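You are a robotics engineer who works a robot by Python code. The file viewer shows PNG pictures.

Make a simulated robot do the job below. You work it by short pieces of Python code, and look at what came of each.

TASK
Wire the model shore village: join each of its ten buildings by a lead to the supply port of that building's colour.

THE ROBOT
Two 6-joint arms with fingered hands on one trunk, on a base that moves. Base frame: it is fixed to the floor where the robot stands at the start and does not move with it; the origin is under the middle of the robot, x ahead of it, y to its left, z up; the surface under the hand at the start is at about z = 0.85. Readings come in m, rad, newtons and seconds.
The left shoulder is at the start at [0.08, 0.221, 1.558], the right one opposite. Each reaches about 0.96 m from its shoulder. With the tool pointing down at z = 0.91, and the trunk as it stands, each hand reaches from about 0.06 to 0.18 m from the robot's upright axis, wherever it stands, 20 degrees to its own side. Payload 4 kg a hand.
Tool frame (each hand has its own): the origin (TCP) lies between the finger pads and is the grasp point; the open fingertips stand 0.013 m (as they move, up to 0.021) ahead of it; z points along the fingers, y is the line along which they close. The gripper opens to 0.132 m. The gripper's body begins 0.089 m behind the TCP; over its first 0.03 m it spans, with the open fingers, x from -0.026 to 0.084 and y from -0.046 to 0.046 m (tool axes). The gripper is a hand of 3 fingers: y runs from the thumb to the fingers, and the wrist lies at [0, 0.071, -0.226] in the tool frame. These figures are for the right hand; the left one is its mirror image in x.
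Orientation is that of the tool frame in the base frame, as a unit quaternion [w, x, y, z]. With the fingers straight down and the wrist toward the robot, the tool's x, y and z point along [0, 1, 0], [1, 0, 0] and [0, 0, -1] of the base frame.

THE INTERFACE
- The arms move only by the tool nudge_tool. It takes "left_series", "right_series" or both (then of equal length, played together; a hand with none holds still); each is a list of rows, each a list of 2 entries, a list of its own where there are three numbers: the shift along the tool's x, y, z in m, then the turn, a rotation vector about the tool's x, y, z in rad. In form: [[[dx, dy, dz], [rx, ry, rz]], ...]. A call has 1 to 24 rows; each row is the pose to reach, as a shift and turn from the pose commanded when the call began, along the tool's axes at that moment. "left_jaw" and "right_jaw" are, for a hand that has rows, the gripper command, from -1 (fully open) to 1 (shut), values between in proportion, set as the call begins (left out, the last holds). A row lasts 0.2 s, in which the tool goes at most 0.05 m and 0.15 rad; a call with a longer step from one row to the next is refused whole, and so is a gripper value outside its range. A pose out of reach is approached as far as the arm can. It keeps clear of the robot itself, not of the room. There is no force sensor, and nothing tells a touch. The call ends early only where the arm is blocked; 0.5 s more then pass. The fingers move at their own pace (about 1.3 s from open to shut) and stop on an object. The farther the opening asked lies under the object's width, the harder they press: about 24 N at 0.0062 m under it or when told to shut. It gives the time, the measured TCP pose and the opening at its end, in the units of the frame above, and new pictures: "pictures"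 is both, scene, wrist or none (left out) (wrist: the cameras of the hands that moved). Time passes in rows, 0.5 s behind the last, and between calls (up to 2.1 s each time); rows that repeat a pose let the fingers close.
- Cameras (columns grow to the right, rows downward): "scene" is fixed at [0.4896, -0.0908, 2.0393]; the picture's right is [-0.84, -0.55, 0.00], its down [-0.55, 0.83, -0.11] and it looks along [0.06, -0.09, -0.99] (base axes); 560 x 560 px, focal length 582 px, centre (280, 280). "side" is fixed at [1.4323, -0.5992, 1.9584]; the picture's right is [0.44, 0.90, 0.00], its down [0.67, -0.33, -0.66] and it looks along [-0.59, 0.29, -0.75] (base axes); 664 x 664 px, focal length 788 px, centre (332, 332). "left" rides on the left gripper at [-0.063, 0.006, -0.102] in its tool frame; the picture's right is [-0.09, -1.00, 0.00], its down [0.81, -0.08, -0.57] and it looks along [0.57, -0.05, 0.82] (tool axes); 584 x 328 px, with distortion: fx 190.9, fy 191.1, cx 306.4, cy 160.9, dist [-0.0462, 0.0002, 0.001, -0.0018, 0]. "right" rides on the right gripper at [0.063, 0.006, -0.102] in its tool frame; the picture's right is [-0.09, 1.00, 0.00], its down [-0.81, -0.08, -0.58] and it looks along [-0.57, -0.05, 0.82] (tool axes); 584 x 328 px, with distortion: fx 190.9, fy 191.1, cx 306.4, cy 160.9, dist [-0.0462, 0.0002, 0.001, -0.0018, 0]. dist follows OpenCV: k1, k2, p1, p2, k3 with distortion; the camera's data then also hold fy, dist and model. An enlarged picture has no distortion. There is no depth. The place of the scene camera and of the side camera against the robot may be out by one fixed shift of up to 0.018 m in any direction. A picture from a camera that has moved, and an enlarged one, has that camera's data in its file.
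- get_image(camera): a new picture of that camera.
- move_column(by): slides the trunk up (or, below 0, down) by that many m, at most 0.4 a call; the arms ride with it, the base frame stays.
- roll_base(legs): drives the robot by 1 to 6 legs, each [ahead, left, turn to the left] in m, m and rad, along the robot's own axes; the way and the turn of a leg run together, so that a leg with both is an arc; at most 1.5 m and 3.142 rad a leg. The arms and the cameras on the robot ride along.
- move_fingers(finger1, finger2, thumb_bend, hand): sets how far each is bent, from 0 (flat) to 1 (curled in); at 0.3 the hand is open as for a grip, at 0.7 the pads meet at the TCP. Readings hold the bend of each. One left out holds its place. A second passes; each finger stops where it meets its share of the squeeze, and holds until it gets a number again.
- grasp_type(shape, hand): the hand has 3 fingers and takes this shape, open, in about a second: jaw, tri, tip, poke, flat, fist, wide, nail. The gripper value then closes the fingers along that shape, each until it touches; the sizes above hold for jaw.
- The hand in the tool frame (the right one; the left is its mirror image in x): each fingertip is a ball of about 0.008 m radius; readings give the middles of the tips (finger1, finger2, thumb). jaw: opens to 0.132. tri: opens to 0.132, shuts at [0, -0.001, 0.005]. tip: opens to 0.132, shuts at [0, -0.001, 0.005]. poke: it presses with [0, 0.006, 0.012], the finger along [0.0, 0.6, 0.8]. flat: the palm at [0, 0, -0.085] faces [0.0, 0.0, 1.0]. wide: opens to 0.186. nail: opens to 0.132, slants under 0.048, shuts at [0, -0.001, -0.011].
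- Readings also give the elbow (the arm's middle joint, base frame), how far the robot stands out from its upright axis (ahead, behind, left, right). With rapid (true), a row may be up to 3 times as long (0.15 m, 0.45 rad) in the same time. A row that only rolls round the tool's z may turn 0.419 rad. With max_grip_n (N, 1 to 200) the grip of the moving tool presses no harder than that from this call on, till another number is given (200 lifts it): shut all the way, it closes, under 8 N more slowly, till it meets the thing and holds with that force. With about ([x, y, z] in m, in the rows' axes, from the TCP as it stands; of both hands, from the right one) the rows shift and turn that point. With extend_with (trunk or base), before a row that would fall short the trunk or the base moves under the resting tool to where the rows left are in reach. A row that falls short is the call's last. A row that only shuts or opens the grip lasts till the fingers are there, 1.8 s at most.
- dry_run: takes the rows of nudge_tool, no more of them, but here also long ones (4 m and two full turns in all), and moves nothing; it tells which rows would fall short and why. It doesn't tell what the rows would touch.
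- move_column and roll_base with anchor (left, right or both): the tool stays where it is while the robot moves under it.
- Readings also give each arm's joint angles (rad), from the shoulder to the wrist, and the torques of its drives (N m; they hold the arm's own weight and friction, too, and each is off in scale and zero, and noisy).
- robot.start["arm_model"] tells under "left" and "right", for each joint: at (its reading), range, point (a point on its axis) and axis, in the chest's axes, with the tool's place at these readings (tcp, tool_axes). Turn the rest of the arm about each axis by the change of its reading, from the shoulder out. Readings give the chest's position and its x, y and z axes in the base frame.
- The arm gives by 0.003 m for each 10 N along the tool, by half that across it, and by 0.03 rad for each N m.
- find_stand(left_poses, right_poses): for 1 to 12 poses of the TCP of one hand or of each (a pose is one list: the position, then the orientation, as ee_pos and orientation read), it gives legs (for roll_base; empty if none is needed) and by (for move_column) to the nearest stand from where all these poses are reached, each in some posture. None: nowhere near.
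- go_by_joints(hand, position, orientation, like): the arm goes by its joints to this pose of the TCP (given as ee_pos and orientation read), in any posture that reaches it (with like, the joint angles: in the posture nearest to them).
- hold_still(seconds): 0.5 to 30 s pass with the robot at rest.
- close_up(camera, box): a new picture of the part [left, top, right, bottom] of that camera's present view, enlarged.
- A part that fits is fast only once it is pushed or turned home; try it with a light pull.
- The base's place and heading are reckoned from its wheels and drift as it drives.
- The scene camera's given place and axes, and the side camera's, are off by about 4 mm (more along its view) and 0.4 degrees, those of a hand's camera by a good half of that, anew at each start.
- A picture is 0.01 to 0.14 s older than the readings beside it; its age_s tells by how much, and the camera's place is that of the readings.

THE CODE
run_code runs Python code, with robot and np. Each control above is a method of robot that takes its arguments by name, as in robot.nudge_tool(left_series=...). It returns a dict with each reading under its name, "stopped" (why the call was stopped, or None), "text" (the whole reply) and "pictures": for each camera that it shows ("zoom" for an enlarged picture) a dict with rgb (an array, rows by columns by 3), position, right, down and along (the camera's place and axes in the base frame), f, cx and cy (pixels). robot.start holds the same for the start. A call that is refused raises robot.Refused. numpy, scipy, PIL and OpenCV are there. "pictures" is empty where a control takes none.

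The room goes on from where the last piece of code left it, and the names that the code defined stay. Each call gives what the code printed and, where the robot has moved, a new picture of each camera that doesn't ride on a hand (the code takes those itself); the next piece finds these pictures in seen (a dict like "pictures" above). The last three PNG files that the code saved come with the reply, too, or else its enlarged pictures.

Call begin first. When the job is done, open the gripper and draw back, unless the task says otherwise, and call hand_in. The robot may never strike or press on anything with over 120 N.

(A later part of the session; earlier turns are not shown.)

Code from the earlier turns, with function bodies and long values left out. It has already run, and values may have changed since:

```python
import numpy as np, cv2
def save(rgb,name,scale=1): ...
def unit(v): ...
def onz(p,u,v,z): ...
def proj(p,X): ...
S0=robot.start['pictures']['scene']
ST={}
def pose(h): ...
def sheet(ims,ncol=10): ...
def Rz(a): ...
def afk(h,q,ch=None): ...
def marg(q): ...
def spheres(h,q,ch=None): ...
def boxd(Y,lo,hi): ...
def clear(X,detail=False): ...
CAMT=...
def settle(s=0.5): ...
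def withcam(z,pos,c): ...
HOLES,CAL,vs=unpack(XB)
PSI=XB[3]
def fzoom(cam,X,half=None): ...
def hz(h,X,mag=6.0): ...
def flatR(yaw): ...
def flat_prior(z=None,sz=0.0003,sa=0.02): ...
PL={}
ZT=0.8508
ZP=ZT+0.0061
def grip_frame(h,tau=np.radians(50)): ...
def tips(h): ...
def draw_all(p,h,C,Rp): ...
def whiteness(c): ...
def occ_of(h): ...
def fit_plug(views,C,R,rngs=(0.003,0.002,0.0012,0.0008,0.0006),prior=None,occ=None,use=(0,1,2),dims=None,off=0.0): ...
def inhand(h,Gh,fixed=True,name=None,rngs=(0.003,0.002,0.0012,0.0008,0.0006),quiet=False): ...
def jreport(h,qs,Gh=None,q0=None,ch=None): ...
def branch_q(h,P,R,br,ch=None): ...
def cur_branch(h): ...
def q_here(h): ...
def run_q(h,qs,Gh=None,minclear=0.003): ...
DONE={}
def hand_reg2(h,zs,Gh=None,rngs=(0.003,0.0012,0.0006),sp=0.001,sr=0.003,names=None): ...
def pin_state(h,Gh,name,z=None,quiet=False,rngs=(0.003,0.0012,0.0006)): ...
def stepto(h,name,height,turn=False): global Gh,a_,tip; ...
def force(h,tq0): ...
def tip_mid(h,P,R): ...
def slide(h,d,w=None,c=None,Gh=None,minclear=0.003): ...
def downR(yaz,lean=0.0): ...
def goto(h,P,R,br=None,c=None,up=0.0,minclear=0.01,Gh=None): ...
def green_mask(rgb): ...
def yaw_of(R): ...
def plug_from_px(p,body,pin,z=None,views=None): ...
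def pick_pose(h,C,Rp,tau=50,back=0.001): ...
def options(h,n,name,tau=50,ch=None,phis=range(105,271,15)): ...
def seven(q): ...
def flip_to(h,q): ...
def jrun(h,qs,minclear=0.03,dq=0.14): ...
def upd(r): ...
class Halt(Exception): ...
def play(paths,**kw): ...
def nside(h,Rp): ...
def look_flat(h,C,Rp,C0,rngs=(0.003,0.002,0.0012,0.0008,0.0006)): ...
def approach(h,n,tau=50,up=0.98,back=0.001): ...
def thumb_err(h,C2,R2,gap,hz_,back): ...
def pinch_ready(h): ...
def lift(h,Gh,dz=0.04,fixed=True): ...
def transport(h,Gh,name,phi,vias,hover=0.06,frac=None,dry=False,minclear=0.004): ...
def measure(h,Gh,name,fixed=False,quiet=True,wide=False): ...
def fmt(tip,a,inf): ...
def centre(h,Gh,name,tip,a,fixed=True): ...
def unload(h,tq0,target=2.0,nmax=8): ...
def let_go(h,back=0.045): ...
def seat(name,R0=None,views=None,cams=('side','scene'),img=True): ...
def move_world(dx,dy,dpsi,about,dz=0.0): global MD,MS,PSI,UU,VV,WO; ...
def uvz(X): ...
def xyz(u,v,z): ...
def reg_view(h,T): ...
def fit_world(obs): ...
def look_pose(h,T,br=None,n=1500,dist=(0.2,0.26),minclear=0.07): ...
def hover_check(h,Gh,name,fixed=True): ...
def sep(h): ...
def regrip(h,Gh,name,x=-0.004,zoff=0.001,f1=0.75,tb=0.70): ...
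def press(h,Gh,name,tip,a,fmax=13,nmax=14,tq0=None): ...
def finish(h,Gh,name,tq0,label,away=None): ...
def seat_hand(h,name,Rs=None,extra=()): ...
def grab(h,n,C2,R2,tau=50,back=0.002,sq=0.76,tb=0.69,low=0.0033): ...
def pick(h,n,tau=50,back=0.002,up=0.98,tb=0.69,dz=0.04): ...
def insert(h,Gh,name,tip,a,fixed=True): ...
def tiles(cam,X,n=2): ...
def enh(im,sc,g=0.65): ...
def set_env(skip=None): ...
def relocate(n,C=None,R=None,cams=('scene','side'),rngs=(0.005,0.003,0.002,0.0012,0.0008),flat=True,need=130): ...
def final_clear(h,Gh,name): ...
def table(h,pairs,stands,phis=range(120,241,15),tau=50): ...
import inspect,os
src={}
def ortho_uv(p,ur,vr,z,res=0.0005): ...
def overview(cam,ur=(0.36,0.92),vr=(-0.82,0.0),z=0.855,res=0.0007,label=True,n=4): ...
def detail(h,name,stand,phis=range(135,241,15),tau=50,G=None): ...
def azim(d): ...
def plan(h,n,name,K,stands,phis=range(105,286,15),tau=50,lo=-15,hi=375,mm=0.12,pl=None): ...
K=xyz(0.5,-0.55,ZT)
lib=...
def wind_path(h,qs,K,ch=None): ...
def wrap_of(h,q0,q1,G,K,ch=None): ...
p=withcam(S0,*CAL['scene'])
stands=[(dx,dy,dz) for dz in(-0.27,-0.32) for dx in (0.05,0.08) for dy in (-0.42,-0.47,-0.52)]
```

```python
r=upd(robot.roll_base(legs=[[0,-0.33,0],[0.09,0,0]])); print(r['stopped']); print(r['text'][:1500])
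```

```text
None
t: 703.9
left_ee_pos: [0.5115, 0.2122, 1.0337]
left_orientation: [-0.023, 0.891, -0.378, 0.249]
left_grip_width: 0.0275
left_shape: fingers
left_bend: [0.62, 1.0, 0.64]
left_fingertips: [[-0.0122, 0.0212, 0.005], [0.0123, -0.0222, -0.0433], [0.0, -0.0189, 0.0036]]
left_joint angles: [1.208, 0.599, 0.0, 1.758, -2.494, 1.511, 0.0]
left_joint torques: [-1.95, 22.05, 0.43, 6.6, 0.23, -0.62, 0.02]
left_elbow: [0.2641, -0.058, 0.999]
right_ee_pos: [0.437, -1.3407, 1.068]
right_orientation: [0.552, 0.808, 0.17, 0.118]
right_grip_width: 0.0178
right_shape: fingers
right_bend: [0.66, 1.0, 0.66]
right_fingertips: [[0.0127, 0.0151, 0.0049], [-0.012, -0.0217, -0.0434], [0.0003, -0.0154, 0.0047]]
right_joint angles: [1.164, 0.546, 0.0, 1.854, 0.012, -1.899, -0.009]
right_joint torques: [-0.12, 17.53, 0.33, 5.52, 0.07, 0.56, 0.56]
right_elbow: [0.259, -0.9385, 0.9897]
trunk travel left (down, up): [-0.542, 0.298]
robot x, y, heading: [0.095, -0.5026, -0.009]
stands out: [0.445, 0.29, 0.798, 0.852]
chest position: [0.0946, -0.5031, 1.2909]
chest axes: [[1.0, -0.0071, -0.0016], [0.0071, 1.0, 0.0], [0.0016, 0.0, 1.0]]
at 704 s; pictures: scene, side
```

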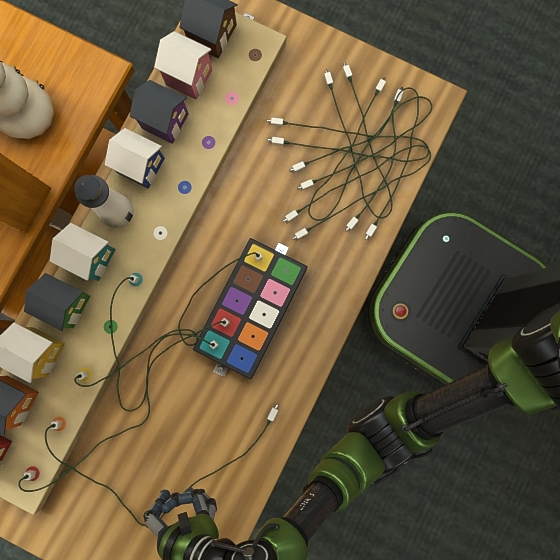

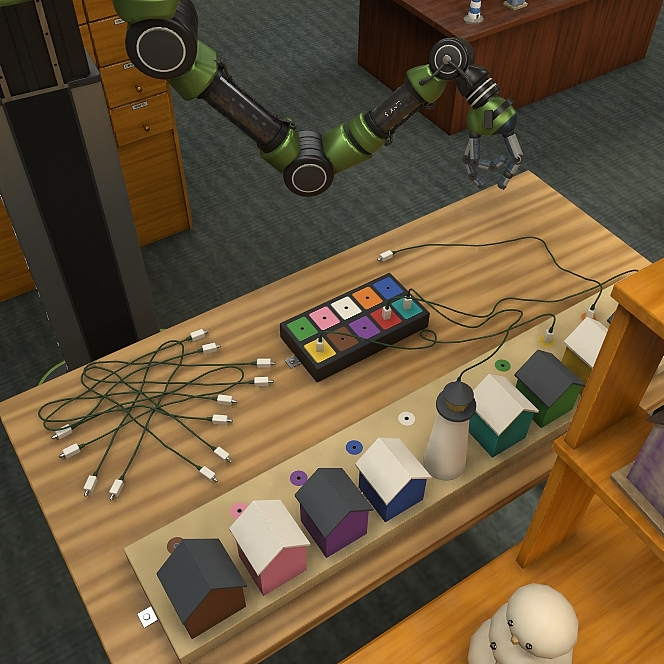

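```python
h='right'
T=HOLES['s_pink']; q=look_pose(h,T); print(np.round(q,2))
rep=jreport(h,[q],q0=q_here(h)); print(rep)
jrun(h,[q]); o1,z1=reg_view(h,T)
T=(HOLES['p_pink']+HOLES['p_purple'])/2; q=look_pose(h,T); print(np.round(q,2)); goto(h,*afk(h,q)[:2]); o2,z2=reg_view(h,T)
save(sheet([z1['rgb'],z2['rgb']],2),'a.png')
x,m=fit_world(o1+o2)
```

```text
[-0.37  0.54  1.73  0.53 -1.76  1.42]
{'clear': (0.076, 'table', np.int64(18)), 'plug': (9.0,), 'armarm': 0.367, 'track': [[0.282, -1.377, 1.068], [0.438, -1.31, 1.061], [0.571, -1.202, 1.05], [0.671, -1.061, 1.036], [0.729, -0.896, 1.02], [0.739, -0.719, 1.002], [0.698, -0.544, 0.986]]}
    s_purple [ 0.2 -6. ]
    s_pink [-0.1 -6.4]
[-0.89  0.55  1.72  0.65 -1.71  1.61]
    p_purple [ 2.8 -3.8]
    p_blue [ 3.2 -3. ]
    p_orange [ 2.9 -3.2]
    p_white [ 2.7 -3.4]
    p_pink [ 2.3 -3.5]
world shift mm [ 2.01 -4.18] turn mrad -9.0 res 0.15
at 716 s; pictures: scene, side, a.png
```

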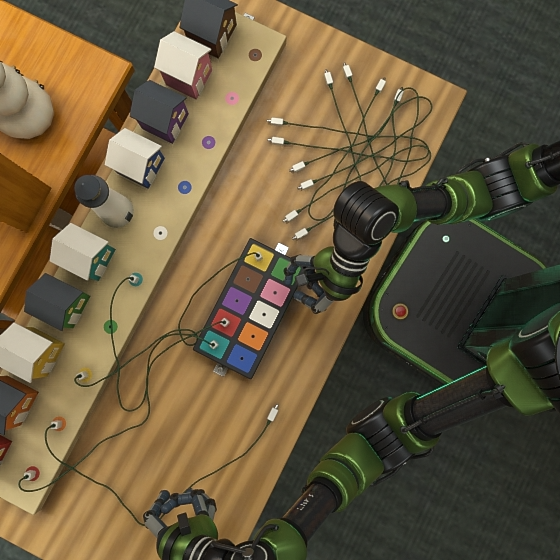

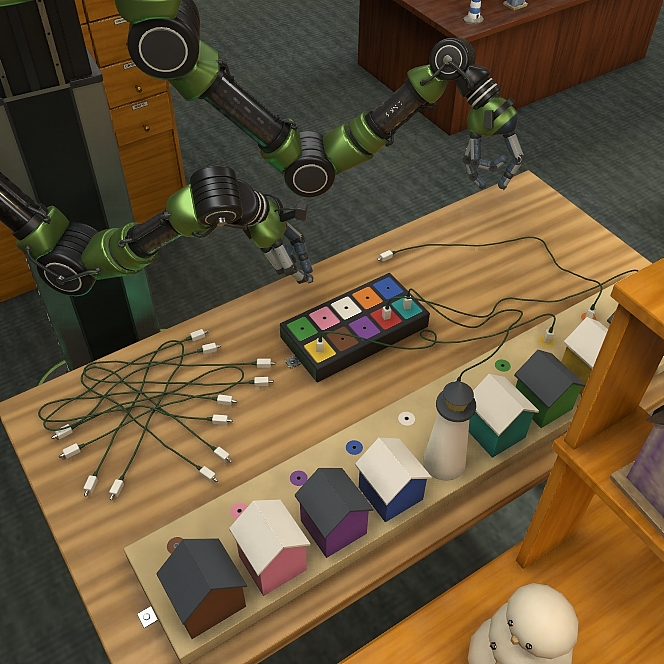

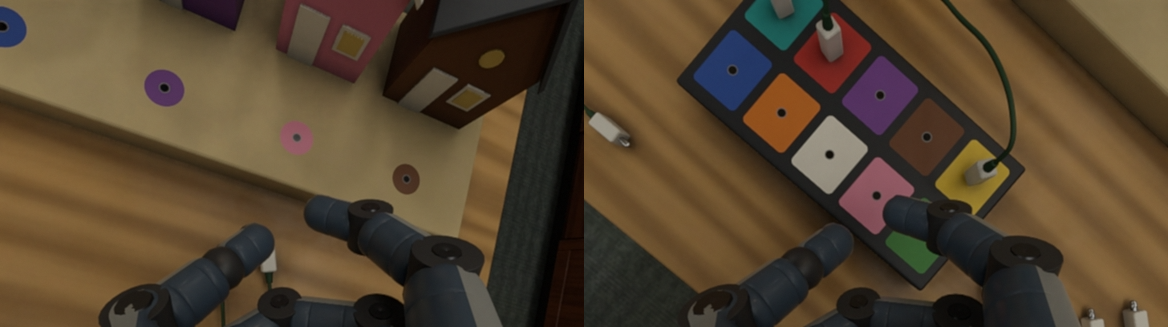

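```python
move_world(*x,m); set_env()
for T in (HOLES['p_white'],HOLES['s_blue'],HOLES['s_pink']):
    q=look_pose(h,T,dist=(0.18,0.22)); goto(h,*afk(h,q)[:2]); o,z=reg_view(h,T)
print(np.degrees(PSI))
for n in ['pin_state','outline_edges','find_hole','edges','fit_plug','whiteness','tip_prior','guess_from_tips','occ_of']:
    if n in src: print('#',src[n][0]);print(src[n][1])
```

```text
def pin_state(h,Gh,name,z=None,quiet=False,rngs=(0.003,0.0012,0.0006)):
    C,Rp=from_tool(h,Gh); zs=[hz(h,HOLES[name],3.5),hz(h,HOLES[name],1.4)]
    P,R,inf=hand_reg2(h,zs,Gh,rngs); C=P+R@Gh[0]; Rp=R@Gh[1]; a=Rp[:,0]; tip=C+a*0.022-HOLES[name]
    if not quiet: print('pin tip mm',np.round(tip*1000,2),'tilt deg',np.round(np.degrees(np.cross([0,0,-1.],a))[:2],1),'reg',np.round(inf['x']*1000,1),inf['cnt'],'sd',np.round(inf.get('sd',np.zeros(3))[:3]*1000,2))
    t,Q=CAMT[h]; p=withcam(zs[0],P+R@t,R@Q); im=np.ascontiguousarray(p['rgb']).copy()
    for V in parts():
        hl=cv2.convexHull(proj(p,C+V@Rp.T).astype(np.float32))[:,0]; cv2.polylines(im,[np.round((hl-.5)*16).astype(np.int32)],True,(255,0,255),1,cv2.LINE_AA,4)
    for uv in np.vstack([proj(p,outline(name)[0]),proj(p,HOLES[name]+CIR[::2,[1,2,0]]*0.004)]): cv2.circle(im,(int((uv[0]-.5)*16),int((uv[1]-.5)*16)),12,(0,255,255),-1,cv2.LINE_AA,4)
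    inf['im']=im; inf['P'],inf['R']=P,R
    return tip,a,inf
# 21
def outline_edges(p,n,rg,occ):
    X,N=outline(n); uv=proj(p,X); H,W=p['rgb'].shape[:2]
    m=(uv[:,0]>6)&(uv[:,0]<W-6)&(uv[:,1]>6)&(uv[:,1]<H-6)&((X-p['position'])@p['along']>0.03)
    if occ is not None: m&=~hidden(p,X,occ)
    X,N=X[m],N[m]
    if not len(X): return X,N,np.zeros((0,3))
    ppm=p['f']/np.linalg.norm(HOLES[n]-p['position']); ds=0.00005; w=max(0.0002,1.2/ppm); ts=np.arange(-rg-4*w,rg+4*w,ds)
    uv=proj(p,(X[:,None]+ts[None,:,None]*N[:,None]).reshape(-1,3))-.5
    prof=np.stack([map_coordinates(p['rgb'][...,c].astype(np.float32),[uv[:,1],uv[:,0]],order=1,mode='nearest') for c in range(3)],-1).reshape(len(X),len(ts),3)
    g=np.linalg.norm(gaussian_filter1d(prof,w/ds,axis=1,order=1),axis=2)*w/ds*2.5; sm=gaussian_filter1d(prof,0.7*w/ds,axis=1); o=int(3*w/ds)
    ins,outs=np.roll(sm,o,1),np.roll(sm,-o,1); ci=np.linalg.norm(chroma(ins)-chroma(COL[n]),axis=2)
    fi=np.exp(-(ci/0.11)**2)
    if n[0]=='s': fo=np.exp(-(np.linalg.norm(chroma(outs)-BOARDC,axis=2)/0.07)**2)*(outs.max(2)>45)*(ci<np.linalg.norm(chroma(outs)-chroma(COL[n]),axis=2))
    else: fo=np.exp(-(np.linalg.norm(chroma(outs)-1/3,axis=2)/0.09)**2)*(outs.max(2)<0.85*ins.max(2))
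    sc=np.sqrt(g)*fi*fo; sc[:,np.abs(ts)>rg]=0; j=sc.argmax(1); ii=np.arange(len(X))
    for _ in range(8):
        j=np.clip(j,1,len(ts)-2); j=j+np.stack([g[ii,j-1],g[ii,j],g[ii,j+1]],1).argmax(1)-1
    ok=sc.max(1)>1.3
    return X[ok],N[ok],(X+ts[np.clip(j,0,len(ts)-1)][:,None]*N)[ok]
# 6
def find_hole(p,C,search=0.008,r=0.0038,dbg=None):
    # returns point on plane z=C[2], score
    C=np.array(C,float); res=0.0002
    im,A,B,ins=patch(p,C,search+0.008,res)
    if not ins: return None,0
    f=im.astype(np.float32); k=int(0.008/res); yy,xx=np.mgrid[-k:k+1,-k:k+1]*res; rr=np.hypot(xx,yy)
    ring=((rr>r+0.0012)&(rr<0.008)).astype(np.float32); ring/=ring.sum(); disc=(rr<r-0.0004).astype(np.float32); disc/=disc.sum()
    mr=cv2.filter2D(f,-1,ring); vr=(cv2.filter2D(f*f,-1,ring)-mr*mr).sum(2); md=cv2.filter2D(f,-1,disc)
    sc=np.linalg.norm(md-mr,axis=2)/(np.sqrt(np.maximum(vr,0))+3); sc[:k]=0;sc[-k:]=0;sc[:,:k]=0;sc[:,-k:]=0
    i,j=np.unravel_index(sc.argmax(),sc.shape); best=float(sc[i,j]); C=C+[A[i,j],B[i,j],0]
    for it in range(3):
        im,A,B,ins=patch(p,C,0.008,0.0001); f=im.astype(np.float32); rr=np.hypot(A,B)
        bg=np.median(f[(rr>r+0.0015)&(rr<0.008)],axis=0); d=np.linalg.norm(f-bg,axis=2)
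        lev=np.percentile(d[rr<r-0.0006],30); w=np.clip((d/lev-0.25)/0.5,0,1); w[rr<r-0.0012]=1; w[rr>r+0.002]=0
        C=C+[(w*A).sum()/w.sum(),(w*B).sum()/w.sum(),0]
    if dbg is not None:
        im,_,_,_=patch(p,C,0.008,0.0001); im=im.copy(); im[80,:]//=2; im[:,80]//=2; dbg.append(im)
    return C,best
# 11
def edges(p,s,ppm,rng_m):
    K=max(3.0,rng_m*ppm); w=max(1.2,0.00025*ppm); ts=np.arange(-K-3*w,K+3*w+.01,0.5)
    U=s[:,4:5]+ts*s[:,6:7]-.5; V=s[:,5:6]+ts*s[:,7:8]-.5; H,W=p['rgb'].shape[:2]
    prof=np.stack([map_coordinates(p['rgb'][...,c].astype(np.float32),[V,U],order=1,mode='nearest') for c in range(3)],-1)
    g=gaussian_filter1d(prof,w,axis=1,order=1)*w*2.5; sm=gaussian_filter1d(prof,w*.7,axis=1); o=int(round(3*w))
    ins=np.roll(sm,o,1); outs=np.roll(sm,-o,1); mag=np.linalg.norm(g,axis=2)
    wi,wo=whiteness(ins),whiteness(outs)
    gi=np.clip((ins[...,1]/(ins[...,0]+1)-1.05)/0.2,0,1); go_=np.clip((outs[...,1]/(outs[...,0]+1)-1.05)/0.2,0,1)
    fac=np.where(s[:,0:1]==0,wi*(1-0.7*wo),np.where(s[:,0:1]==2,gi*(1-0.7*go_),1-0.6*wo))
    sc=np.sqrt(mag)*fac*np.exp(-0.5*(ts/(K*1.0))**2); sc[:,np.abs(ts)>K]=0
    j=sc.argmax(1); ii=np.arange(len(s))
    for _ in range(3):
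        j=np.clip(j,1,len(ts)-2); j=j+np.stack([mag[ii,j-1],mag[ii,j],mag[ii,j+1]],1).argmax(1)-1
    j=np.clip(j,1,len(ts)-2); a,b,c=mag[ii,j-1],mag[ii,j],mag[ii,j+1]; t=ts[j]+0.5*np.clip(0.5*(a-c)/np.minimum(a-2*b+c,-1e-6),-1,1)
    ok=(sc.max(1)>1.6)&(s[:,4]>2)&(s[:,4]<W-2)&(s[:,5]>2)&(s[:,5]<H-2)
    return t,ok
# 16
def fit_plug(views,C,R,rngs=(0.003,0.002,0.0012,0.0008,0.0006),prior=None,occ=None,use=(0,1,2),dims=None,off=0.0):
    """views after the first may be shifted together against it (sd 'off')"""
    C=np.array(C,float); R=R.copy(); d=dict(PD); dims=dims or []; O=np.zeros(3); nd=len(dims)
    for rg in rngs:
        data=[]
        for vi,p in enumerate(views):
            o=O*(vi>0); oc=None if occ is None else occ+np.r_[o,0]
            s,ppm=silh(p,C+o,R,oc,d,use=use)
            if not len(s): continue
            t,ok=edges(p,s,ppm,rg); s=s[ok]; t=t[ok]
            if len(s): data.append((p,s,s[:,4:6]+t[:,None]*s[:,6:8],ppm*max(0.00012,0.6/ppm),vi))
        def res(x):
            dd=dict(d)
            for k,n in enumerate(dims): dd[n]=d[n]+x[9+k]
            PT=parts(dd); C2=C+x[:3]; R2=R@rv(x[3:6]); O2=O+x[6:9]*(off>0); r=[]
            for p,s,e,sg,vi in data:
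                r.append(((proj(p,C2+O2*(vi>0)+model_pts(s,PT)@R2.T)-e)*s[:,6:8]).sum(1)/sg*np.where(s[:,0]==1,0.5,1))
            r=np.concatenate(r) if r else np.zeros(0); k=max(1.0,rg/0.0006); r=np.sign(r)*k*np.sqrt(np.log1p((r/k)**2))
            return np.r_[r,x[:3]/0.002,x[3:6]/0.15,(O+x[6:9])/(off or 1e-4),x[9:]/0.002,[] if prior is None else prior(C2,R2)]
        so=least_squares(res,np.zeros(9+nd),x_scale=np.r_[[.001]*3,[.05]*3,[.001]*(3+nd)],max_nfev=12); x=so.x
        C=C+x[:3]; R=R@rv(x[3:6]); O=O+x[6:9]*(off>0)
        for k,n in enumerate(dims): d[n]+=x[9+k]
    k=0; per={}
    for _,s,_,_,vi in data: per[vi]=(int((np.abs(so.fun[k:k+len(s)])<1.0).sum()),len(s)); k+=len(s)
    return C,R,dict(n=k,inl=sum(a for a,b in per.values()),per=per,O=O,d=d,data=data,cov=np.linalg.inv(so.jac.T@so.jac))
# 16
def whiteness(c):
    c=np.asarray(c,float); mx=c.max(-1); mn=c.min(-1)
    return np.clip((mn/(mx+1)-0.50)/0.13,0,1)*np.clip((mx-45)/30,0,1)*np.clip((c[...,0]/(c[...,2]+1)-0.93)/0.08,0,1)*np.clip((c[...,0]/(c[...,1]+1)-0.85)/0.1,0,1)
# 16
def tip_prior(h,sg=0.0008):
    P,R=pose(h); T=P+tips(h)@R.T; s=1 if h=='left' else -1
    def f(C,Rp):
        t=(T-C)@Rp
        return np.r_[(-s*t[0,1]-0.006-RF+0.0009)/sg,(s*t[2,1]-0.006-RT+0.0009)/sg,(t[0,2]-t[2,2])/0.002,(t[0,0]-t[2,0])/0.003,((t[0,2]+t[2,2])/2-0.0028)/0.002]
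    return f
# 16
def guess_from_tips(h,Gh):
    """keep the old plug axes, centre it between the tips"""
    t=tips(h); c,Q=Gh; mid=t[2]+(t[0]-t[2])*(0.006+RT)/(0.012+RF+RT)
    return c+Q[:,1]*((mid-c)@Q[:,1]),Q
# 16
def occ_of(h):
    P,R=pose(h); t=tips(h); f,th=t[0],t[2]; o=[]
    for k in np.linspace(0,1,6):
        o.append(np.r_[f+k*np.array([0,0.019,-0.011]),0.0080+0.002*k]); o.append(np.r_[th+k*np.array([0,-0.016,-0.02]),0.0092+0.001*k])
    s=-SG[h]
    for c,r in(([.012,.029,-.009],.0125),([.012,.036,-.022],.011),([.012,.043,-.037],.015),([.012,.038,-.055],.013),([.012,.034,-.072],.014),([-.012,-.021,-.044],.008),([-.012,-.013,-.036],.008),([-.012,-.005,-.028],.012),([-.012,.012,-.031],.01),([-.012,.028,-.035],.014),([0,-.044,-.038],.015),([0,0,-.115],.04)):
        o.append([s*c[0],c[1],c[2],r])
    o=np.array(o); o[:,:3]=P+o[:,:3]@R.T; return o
at 724 s; pictures: scene, side, 1530_zoom.png, 1533_zoom.png, 1536_zoom.png
```

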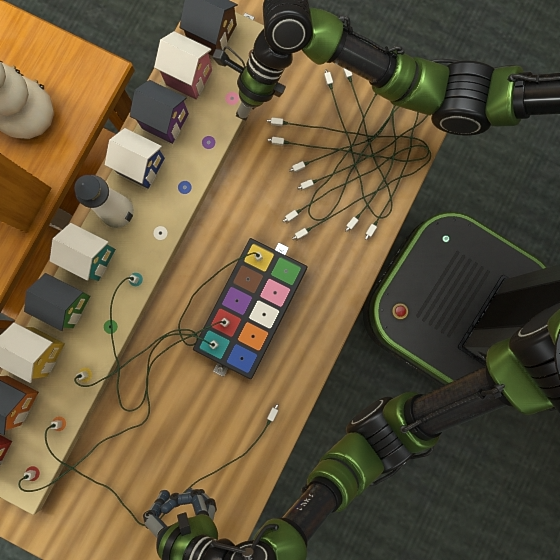

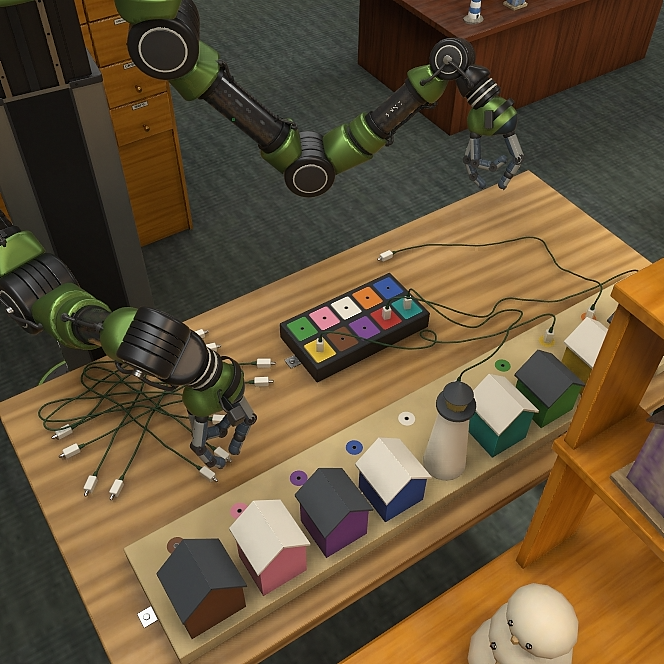

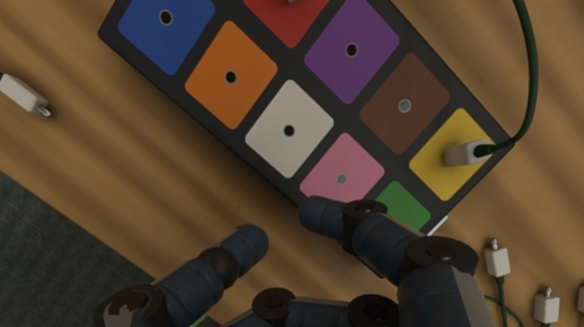

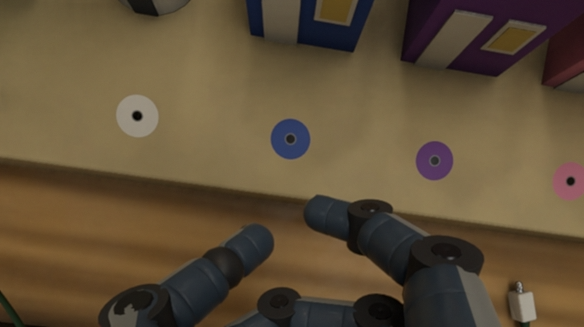

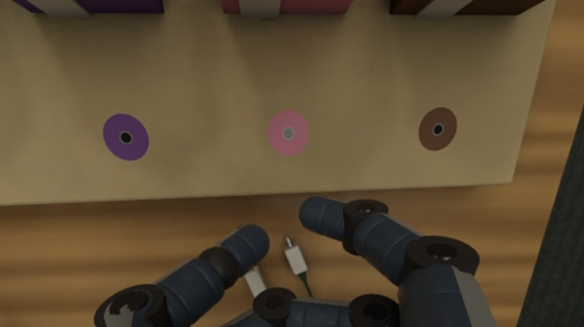

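```python
o,z=reg_view(h,HOLES['s_pink'])
P,R,inf=hand_reg2(h,[hz(h,HOLES['s_pink'],1.4),hz(h,HOLES['s_brown'],3.5)]); print(np.round(inf['x']*1000,1),inf['cnt'])
print(CAMT)
z=hz(h,PL['A1'][0],4); C2,R2,inf=fit_plug([z],*PL['A1'],(0.004,0.003,0.002,0.0012,0.0008),flat_prior(ZP,0.0005,0.05),occ=occ_of(h)); print(np.round((C2-PL['A1'][0])*1000,1),inf['per'])
im=draw_all(z,h,C2,R2); z2=hz(h,pose(h)[0],4); save(sheet([im,draw_all(z2,h,C2,R2)],2),'a.png',1.3)
u,v=proj(z,C2+[0,0,0.006])[0]; print(z['rgb'][int(v),int(u)],whiteness(z['rgb'][int(v),int(u)]))
```

```text
s_purple [-0.2  0.4]
[ 0.2  0.  -0.4 -2.4 -0.2 -0.6] {'s_blue': 27, 's_purple': 72, 's_pink': 72, 's_brown': 144}
{'right': (array([ 0.0642,  0.0065, -0.1032]), array([[-0.0907, -0.8148, -0.5727],
       [ 0.9959, -0.0761, -0.0495],
       [-0.0033, -0.5748,  0.8183]])), 'left': (array([-0.0616,  0.0071, -0.1003]), array([[-0.0938,  0.8138,  0.5735],
       [-0.9956, -0.0758, -0.0552],
       [-0.0015, -0.5761,  0.8174]]))}
[0.  0.3 1.7] {0: (125, 189)}
[144 138 124] 1.0
at 724 s; pictures: scene, side, a.png
```

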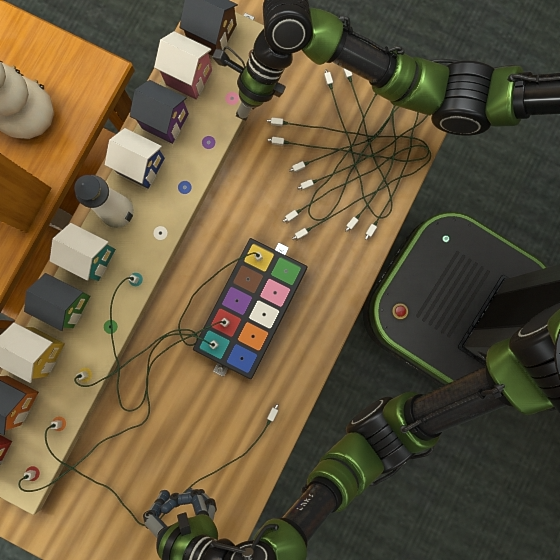

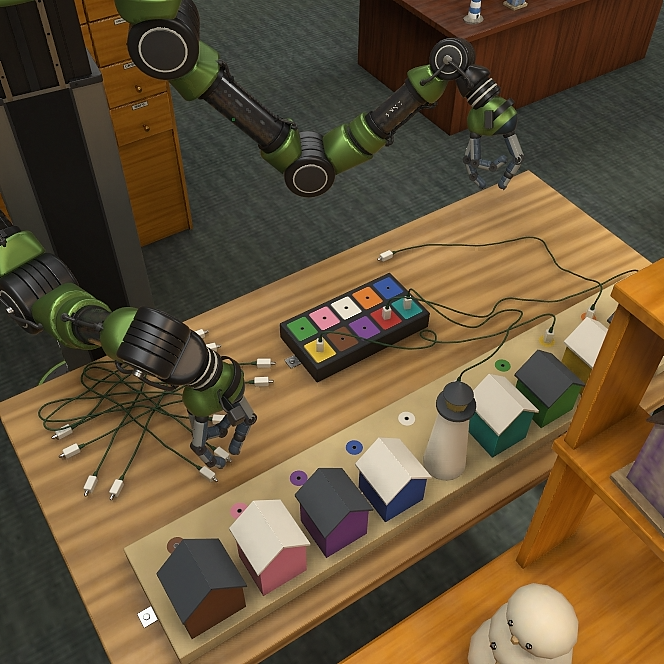

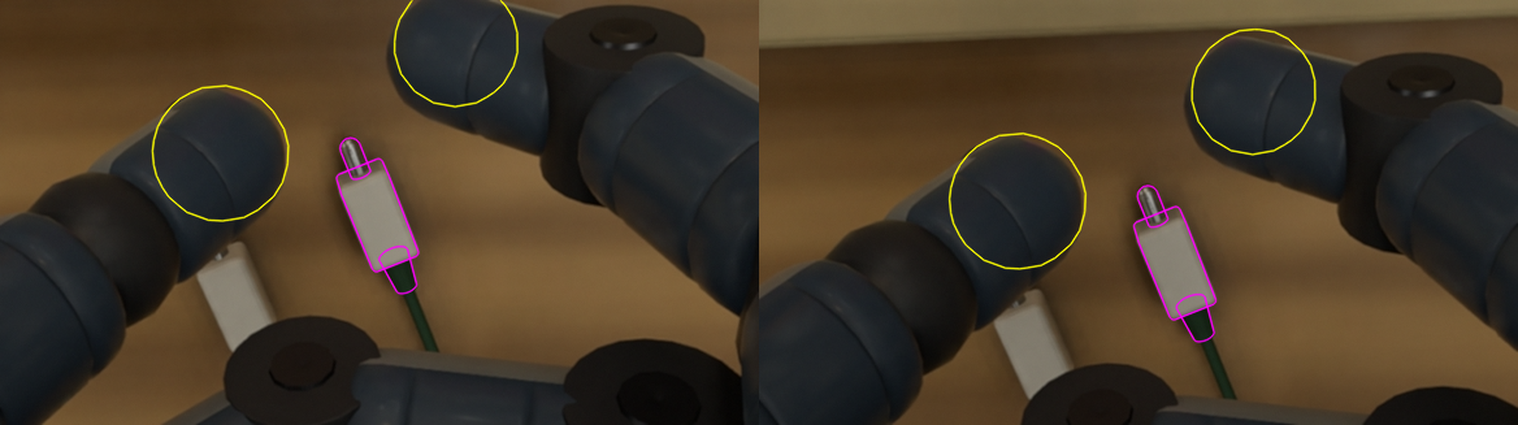

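```python
lib='''
def near_plugs(h,n,tau=50,back=0.003,br=None):
    q=branch_q(h,*pick_pose(h,*PL[n],tau,back),br or cur_branch(h)); X=spheres(h,q); out={}
    for k,(C,R) in PL.items():
        if k==n or k in DONE.values(): continue
        S=np.array([C+R[:,0]*s for s in(-0.01,0,0.01,0.018)]); rr=np.array([.008,.008,.008,.003])
        D=np.linalg.norm(X[:,None,:3]-S[None],axis=2)-X[:,3:4]-rr[None]
        if D.min()<0.02: out[k]=(round(float(D.min()),4),int(D.min(1).argmin()))
    c=clear(X[1:],True); print(n,'pick q',np.round(q,2),'marg',round(marg(q),2),'near',out,'env',round(c[0],4),c[1],int(c[2])+1,'elbow z',np.round(X[18:,2]-X[18:,3]-ZT,3)); return q
'''
open('/workdir/lib45.py','w').write(lib); exec(lib)
K=xyz(0.5,-0.55,ZT)
for n in('E1','E2','D1','D2','A1','A2'): near_plugs(h,n)
for n,name in [('E1','s_brown'),('E2','p_brown')]: plan('right',n,name,K,[None],phis=range(120,256,5),lo=-190,hi=190)
detail(h,'s_brown',None,range(180,256,15))
```

```text
E1 pick q [-0.71  0.19  1.81 -0.36 -1.29 -1.32] marg 0.71 near {'D2': (-0.0011, 2), 'E2': (0.0013, 6)} env 0.0018 table 5 elbow z [0.003 0.045 0.082 0.103 0.26  0.141]
E2 pick q [-0.82  0.16  1.85 -0.47 -1.36 -1.18] marg 0.64 near {'E1': (-0.0004, 1), 'F1': (0.0074, 14), 'F2': (0.0177, 14)} env 0.0017 table 5 elbow z [0.    0.043 0.08  0.103 0.259 0.139]
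D1 pick q [-0.52  0.13  1.88 -0.34 -1.3  -1.35] marg 0.69 near {'D2': (0.0004, 6)} env 0.0017 table 5 elbow z [-0.002  0.041  0.079  0.102  0.259  0.138]
D2 pick q [-0.63  0.09  1.93 -0.43 -1.36 -1.23] marg 0.63 near {'D1': (0.001, 1)} env 0.002 table 5 elbow z [-0.005  0.039  0.077  0.101  0.257  0.135]
A1 pick q [-0.51  0.3   1.65 -0.65 -1.49 -0.88] marg 0.52 near {'A2': (0.0003, 6)} env 0.0017 table 5 elbow z [0.017 0.056 0.089 0.107 0.265 0.15 ]
A2 pick q [-0.61  0.3   1.66 -0.7  -1.56 -0.79] marg 0.45 near {'A1': (0.0051, 1)} env 0.0018 table 5 elbow z [0.017 0.056 0.089 0.107 0.265 0.15 ]
== right E1 s_brown
    None  | A m0.72 150:-189 155:-185 160:-182 165:-178 170:-175 175:-171 180:-167 185:-164 190:-160 195:-157 200:-153 205:-150 210:-147 215:-144 220:-140 225:-137 230:-134 235:-132 | B m0.08 120:150 125:154 130:157 135:160
== right E2 p_brown
    None  | A m0.64 140:110 145:112 150:115 | B m0.19 140:110 145:112 150:115 155:118 160:120 165:123 170:126 175:128
  180 | A [-0.16  0.45  1.46  0.72 -0.98  1.71] m1.01 | B [-0.16  0.45  1.46 -2.42  0.98 -1.43] m0.44 {}
  195 | A [-0.08  0.51  1.37  0.96 -1.2   1.44] m0.81 | B [-0.08  0.51  1.37 -2.18  1.2  -1.7 ] m0.68 {}
  210 | A [-0.02  0.62  1.19  1.1  -1.43  1.21] m0.58 | B [-0.02  0.62  1.19 -2.04  1.43 -1.93] m0.58 {}
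  225 | A [ 0.02  0.77  0.92  1.16 -1.65  0.98] m0.36 | B [ 0.02  0.77  0.92 -1.98  1.65 -2.16] m0.36 {}
  240 none none
  255 none none
at 724 s; pictures: none, as the robot has not moved
```

```python
lib='''
def near_plugs(h,n,tau=50,back=0.003,br=None,side=0.0,yaw=0.0):
    C0,R0=PL[n]; P,R=pick_pose(h,C0,Rz(np.radians(yaw))@R0,tau,back); P=P-side*nside(h,flatR(yaw_of(R0)))
    q=branch_q(h,P,R,br or cur_branch(h)); X=spheres(h,q); out={}
    for k,(C,R) in PL.items():
        if k==n or k in DONE.values(): continue
        Y=(X[:,:3]-C)@R; D=np.minimum(boxd(Y,[-.012,-.006,-.006],[.012,.006,.006]),boxd(Y,[.012,-.0025,-.0025],[.022,.0025,.0025]))-X[:,3]
        if D.min()<0.012: out[k]=(round(float(D.min()),4),int(D.argmin()))
    print(n,tau,'q',np.round(q,2),'marg',round(marg(q),2),'near',out,'arm clear',np.round(clear(X)[14:22],3)); return q
'''
open('/workdir/lib45.py','w').write(lib); exec(lib)
for tau in(50,45):
    for n in('E1','E2','D1','D2','A1','A2'): near_plugs(h,n,tau)
print(np.round(uvz(spheres(h,near_plugs(h,'E1'))[18:,:3]),3))
```

```text
E1 50 q [-0.71  0.19  1.81 -0.36 -1.29 -1.32] marg 0.71 near {'D2': (0.0005, 2), 'E2': (0.0011, 6)} arm clear [0.02  0.052 0.091 0.113 0.13  0.101 0.092 0.103]
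E2 50 q [-0.82  0.16  1.85 -0.47 -1.36 -1.18] marg 0.64 near {'E1': (0.0001, 1), 'F1': (0.0085, 14)} arm clear [0.02  0.052 0.09  0.113 0.144 0.117 0.104 0.104]
D1 50 q [-0.52  0.13  1.88 -0.34 -1.3  -1.35] marg 0.69 near {'D2': (0.0001, 6)} arm clear [0.02  0.052 0.09  0.113 0.136 0.099 0.088 0.102]
D2 50 q [-0.63  0.09  1.93 -0.43 -1.36 -1.23] marg 0.63 near {'D1': (0.0019, 1)} arm clear [0.02  0.053 0.091 0.114 0.152 0.116 0.098 0.101]
A1 50 q [-0.51  0.3   1.65 -0.65 -1.49 -0.88] marg 0.52 near {'A2': (0.0002, 6)} arm clear [0.02  0.052 0.09  0.113 0.095 0.074 0.089 0.107]
A2 50 q [-0.61  0.3   1.66 -0.7  -1.56 -0.79] marg 0.45 near {'A1': (0.0074, 1)} arm clear [0.02  0.052 0.09  0.113 0.101 0.079 0.089 0.107]
E1 45 q [-0.72  0.24  1.78 -0.39 -1.39 -1.36] marg 0.62 near {'D2': (0.0042, 2), 'E2': (0.0014, 6)} arm clear [0.03  0.062 0.101 0.126 0.12  0.097 0.097 0.114]
E2 45 q [-0.83  0.21  1.82 -0.49 -1.46 -1.23] marg 0.55 near {'E1': (0.0001, 1)} arm clear [0.03  0.062 0.101 0.126 0.134 0.112 0.106 0.114]
D1 45 q [-0.54  0.18  1.86 -0.38 -1.39 -1.39] marg 0.61 near {'D2': (0.0004, 6)} arm clear [0.03  0.062 0.101 0.126 0.124 0.094 0.092 0.113]
D2 45 q [-0.64  0.14  1.91 -0.46 -1.46 -1.28] marg 0.55 near {'D1': (0.0018, 1)} arm clear [0.031 0.063 0.101 0.126 0.139 0.108 0.1   0.112]
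A1 45 q [-0.51  0.35  1.62 -0.64 -1.57 -0.94] marg 0.44 near {'A2': (0.0005, 6)} arm clear [0.03  0.062 0.101 0.126 0.087 0.075 0.099 0.118]
A2 45 q [-0.6   0.35  1.62 -0.68 -1.64 -0.86] marg 0.37 near {'A1': (0.0071, 1)} arm clear [0.03  0.062 0.101 0.126 0.092 0.079 0.099 0.118]
E1 50 q [-0.71  0.19  1.81 -0.36 -1.29 -1.32] marg 0.71 near {'D2': (0.0005, 2), 'E2': (0.0011, 6)} arm clear [0.02  0.052 0.091 0.113 0.13  0.101 0.092 0.103]
[[ 0.179 -0.671  0.929]
 [ 0.247 -0.625  0.956]
 [ 0.314 -0.579  0.983]
 [ 0.382 -0.533  1.009]
 [ 0.119 -0.711  1.171]
 [ 0.148 -0.691  1.052]]
at 724 s; pictures: none, as the robot has not moved
```

```python
pinch_ready(h); print(ST['right_bend'],tips(h))
C2,R2,im=approach(h,'E1',47,0.98,0.003); save(im,'a.png',1.5)
```

```text
[0.6, 1.0, 0.68] [[ 0.0124  0.0248  0.0043]
 [-0.012  -0.0217 -0.0434]
 [ 0.0002 -0.0116  0.0043]]
approach: fit-map [-1.  -0.1  0.8] [ 0.2 -0.3  0.8] {0: (98, 116)} thumb [ -3.2 -15.8  18.1]
at 740 s; pictures: scene, side, a.png
```

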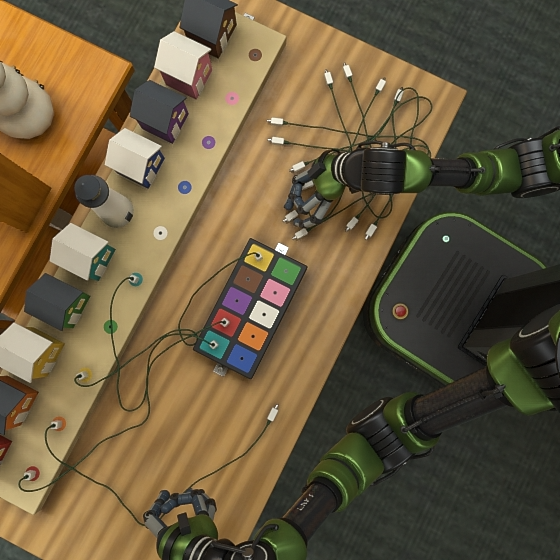

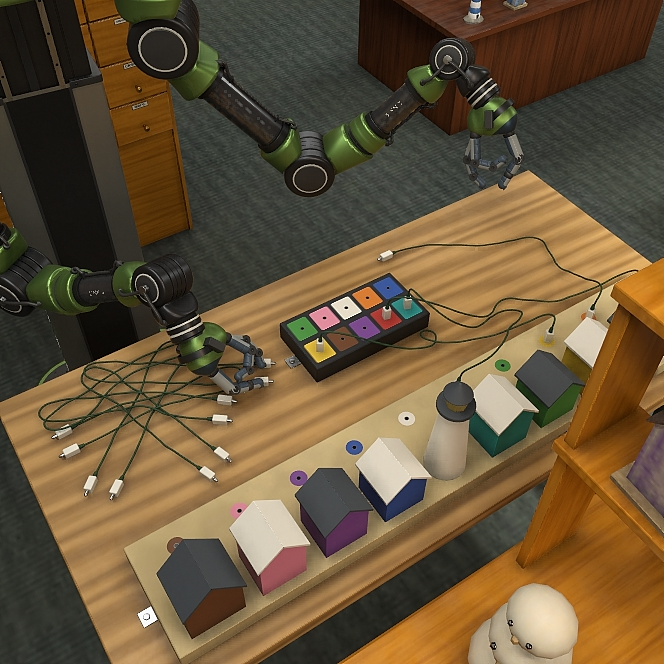

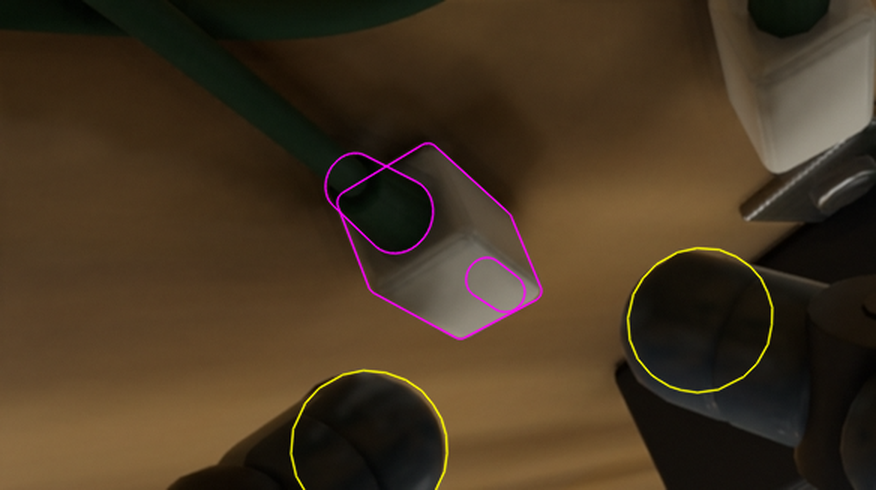

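```python
if '_hz0' not in globals(): _hz0=hz
def hz(h,X,mag=3.0):
    z=_hz0(h,X,mag)
    if h=='right': z=dict(z); z['rgb']=np.clip(z['rgb'].astype(np.float32)*1.3,0,255).astype(np.uint8)
    return z
Gh,ims=grab(h,'E1',C2,R2,47,0.003,tb=0.69)
save(np.hstack(ims),'a.png',1.2)
```

```text
last step [-2.2 -0.1 -2.8] {0: (76, 102)}
  left over [ 0.   0.3 -0.1] {0: (73, 90)}
  closed [ 0.0117  0.0073  0.0011  0.     -0.0153  0.0025] [0.71, 1.0, 0.64] 0.0255
inhand [ 6.  -3.5  7.3] turn vs last [0.3 0.1 6.4] tips [-3.3 12.7  3.8] [ -4.8 -12.7   3.6] {0: (69, 83)} O [0. 0. 0.] axis [0.293 0.956 0.01 ]
at 746 s; pictures: scene, side, a.png
```

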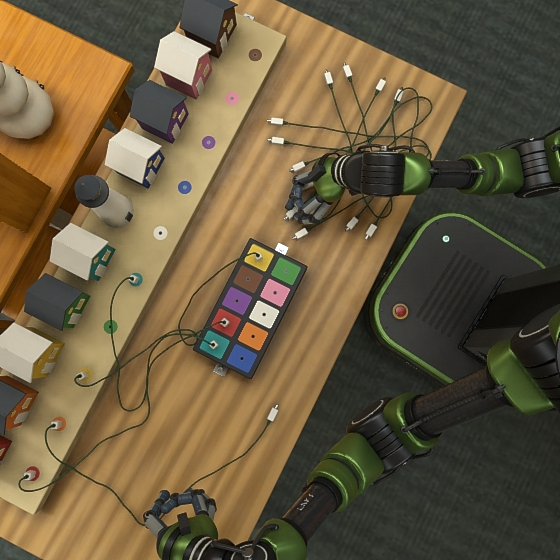

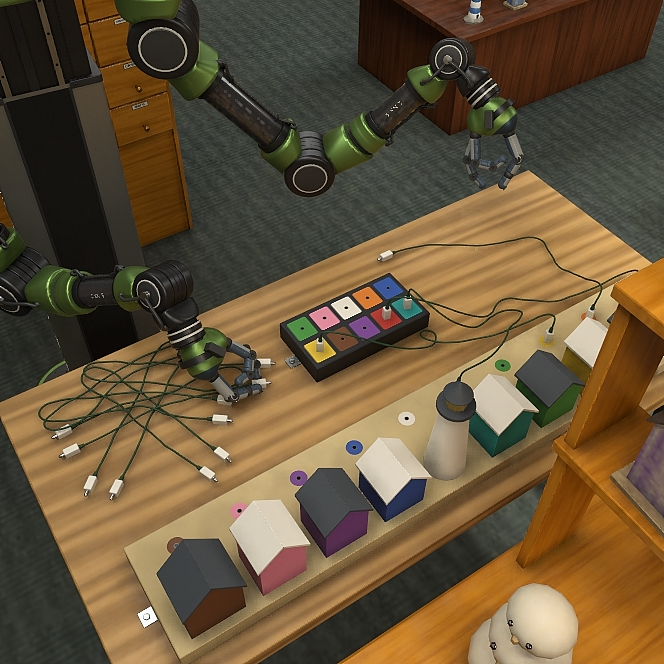

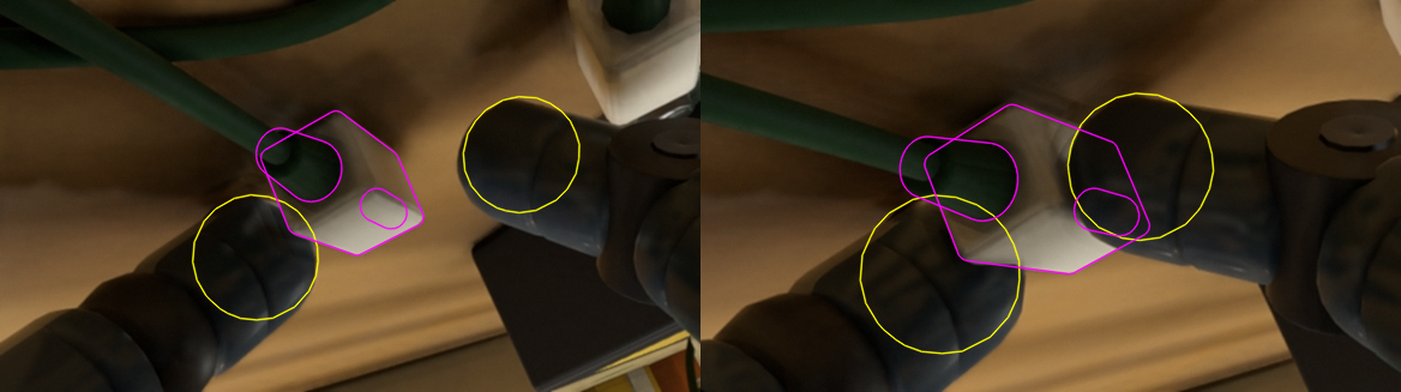

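```python
Gh,inf=lift(h,Gh,0.04); save(inf['im'],'a.png',1.2)
qs=transport(h,Gh,'s_brown',215,[(0.57,-0.41,0.97),(0.62,-0.54,1.0),(0.74,-0.64,0.985)],frac=[0.1,0.6,1.0],dry=True)
print(np.round(wind_path(h,qs,K)[::4]))
for q in qs[::4]:
    P,R=afk(h,q)[:2]; print(np.round(uvz(P+R@Gh[0]),3),np.round(R@Gh[1][:,0],2),np.round(q,2))
```

```text
lifted [ 0.0114  0.0071  0.0022  0.     -0.0153  0.0025] 0.0251
inhand [ 6.4 -3.7  6.5] turn vs last [ 1.6  0.1 -1.1] tips [-1.8 12.3  2.6] [ -3.7 -12.8   3.8] {0: (56, 67), 1: (66, 90), 2: (89, 126)} O [-0.3 -0.3 -0.3] axis [0.311 0.95  0.007]
transport True {'n': 43, 'margin': 0.423, 'clear': (0.0334, 'houses', 6), 'plug': 0.0375, 'armarm': 0.27, 'minq5': 1.46} [ 0.04  0.72  1.1   1.26 -1.58  1.19]
[  -5.  -17.  -31.  -44.  -56.  -69.  -83.  -98. -114. -130. -142.]
[ 0.58  -0.392  0.913] [0.35 0.94 0.08] [-0.69  0.24  1.92 -0.33 -1.46 -1.34]
[ 0.57 -0.41  0.97] [0.47 0.82 0.32] [-0.63  0.16  2.1  -0.2  -1.47 -1.13]
[ 0.581 -0.439  0.977] [0.68 0.61 0.41] [-0.53  0.12  2.12 -0.02 -1.48 -0.85]
[ 0.592 -0.468  0.983] [0.85 0.35 0.39] [-0.44  0.08  2.14  0.16 -1.5  -0.56]
[ 0.603 -0.497  0.99 ] [0.96 0.1  0.25] [-0.36  0.06  2.14  0.34 -1.51 -0.27]
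[ 0.614 -0.526  0.997] [ 0.99 -0.11  0.03] [-0.28  0.06  2.14  0.52 -1.52  0.01]
[ 0.635 -0.552  0.998] [ 0.95 -0.22 -0.23] [-0.21  0.1   2.1   0.69 -1.54  0.28]
[ 0.665 -0.577  0.994] [ 0.83 -0.26 -0.5 ] [-0.14  0.18  2.    0.85 -1.55  0.54]
[ 0.695 -0.602  0.991] [ 0.64 -0.21 -0.74] [-0.06  0.28  1.87  1.01 -1.56  0.8 ]
[ 0.725 -0.627  0.987] [ 0.39 -0.09 -0.92] [ 0.01  0.41  1.69  1.18 -1.58  1.06]
[ 0.769 -0.643  0.965] [ 0.13 -0.01 -0.99] [ 0.04  0.58  1.37  1.26 -1.58  1.19]
at 748 s; pictures: scene, side, a.png
```

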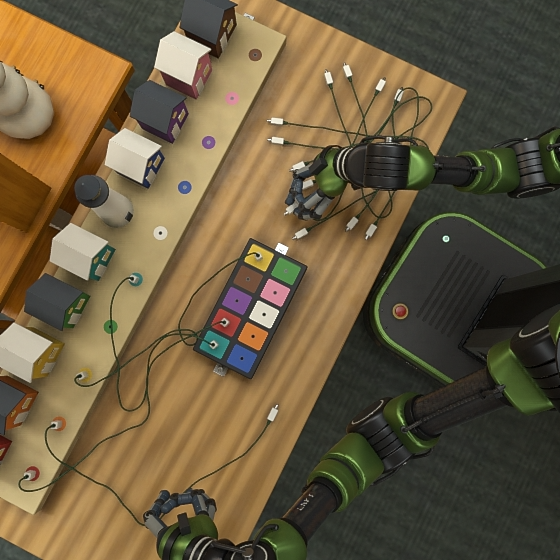

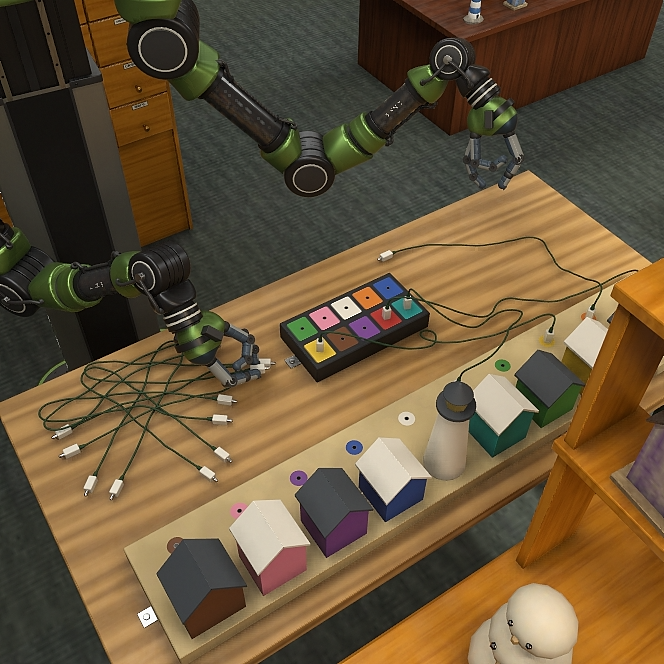

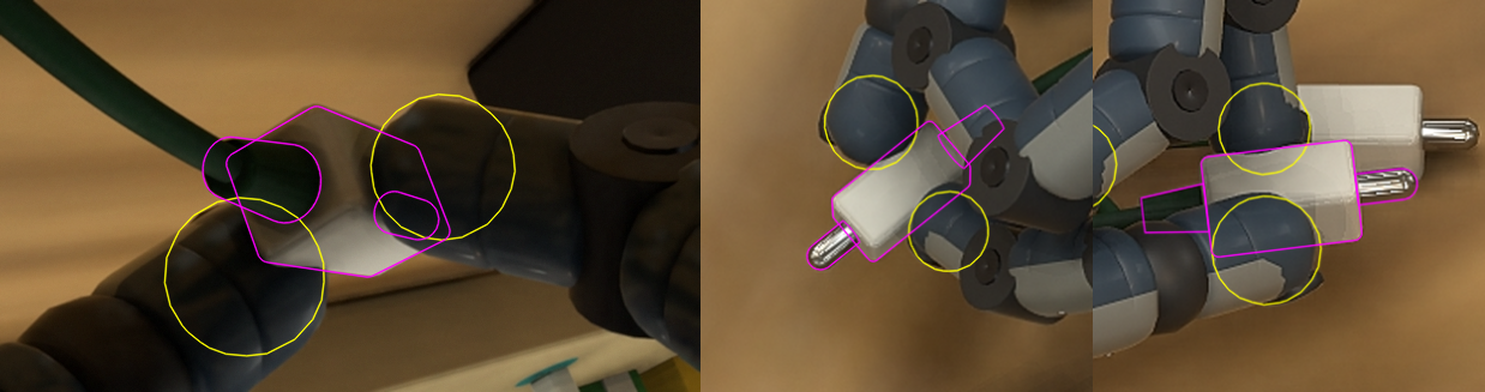

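```python
run_q(h,qs[:24],Gh); settle(); print(sep(h))
Gh,inf=inhand(h,Gh,fixed=False)
def heapview(c=(0.56,-0.5),half=0.2,name='b.png'):
    X=xyz(c[0],c[1],0.87); a=fzoom('scene',X,half*582/1.17); b=fzoom('side',X,half*788/1.45)
    save(np.hstack([cv2.resize(a['rgb'],(760,760),interpolation=cv2.INTER_CUBIC),cv2.resize(b['rgb'],(760,760),interpolation=cv2.INTER_CUBIC)]),name)
heapview(half=0.26)
```

```text
0.0252
inhand [ 7.2 -3.6  5.5] turn vs last [-2.5  0.5  1.9] tips [-1.9 11.7  3.7] [ -3.1 -13.4   3. ] {0: (82, 100)} O [0. 0. 0.] axis [ 0.973 -0.194 -0.126]
at 754 s; pictures: scene, side, b.png
```

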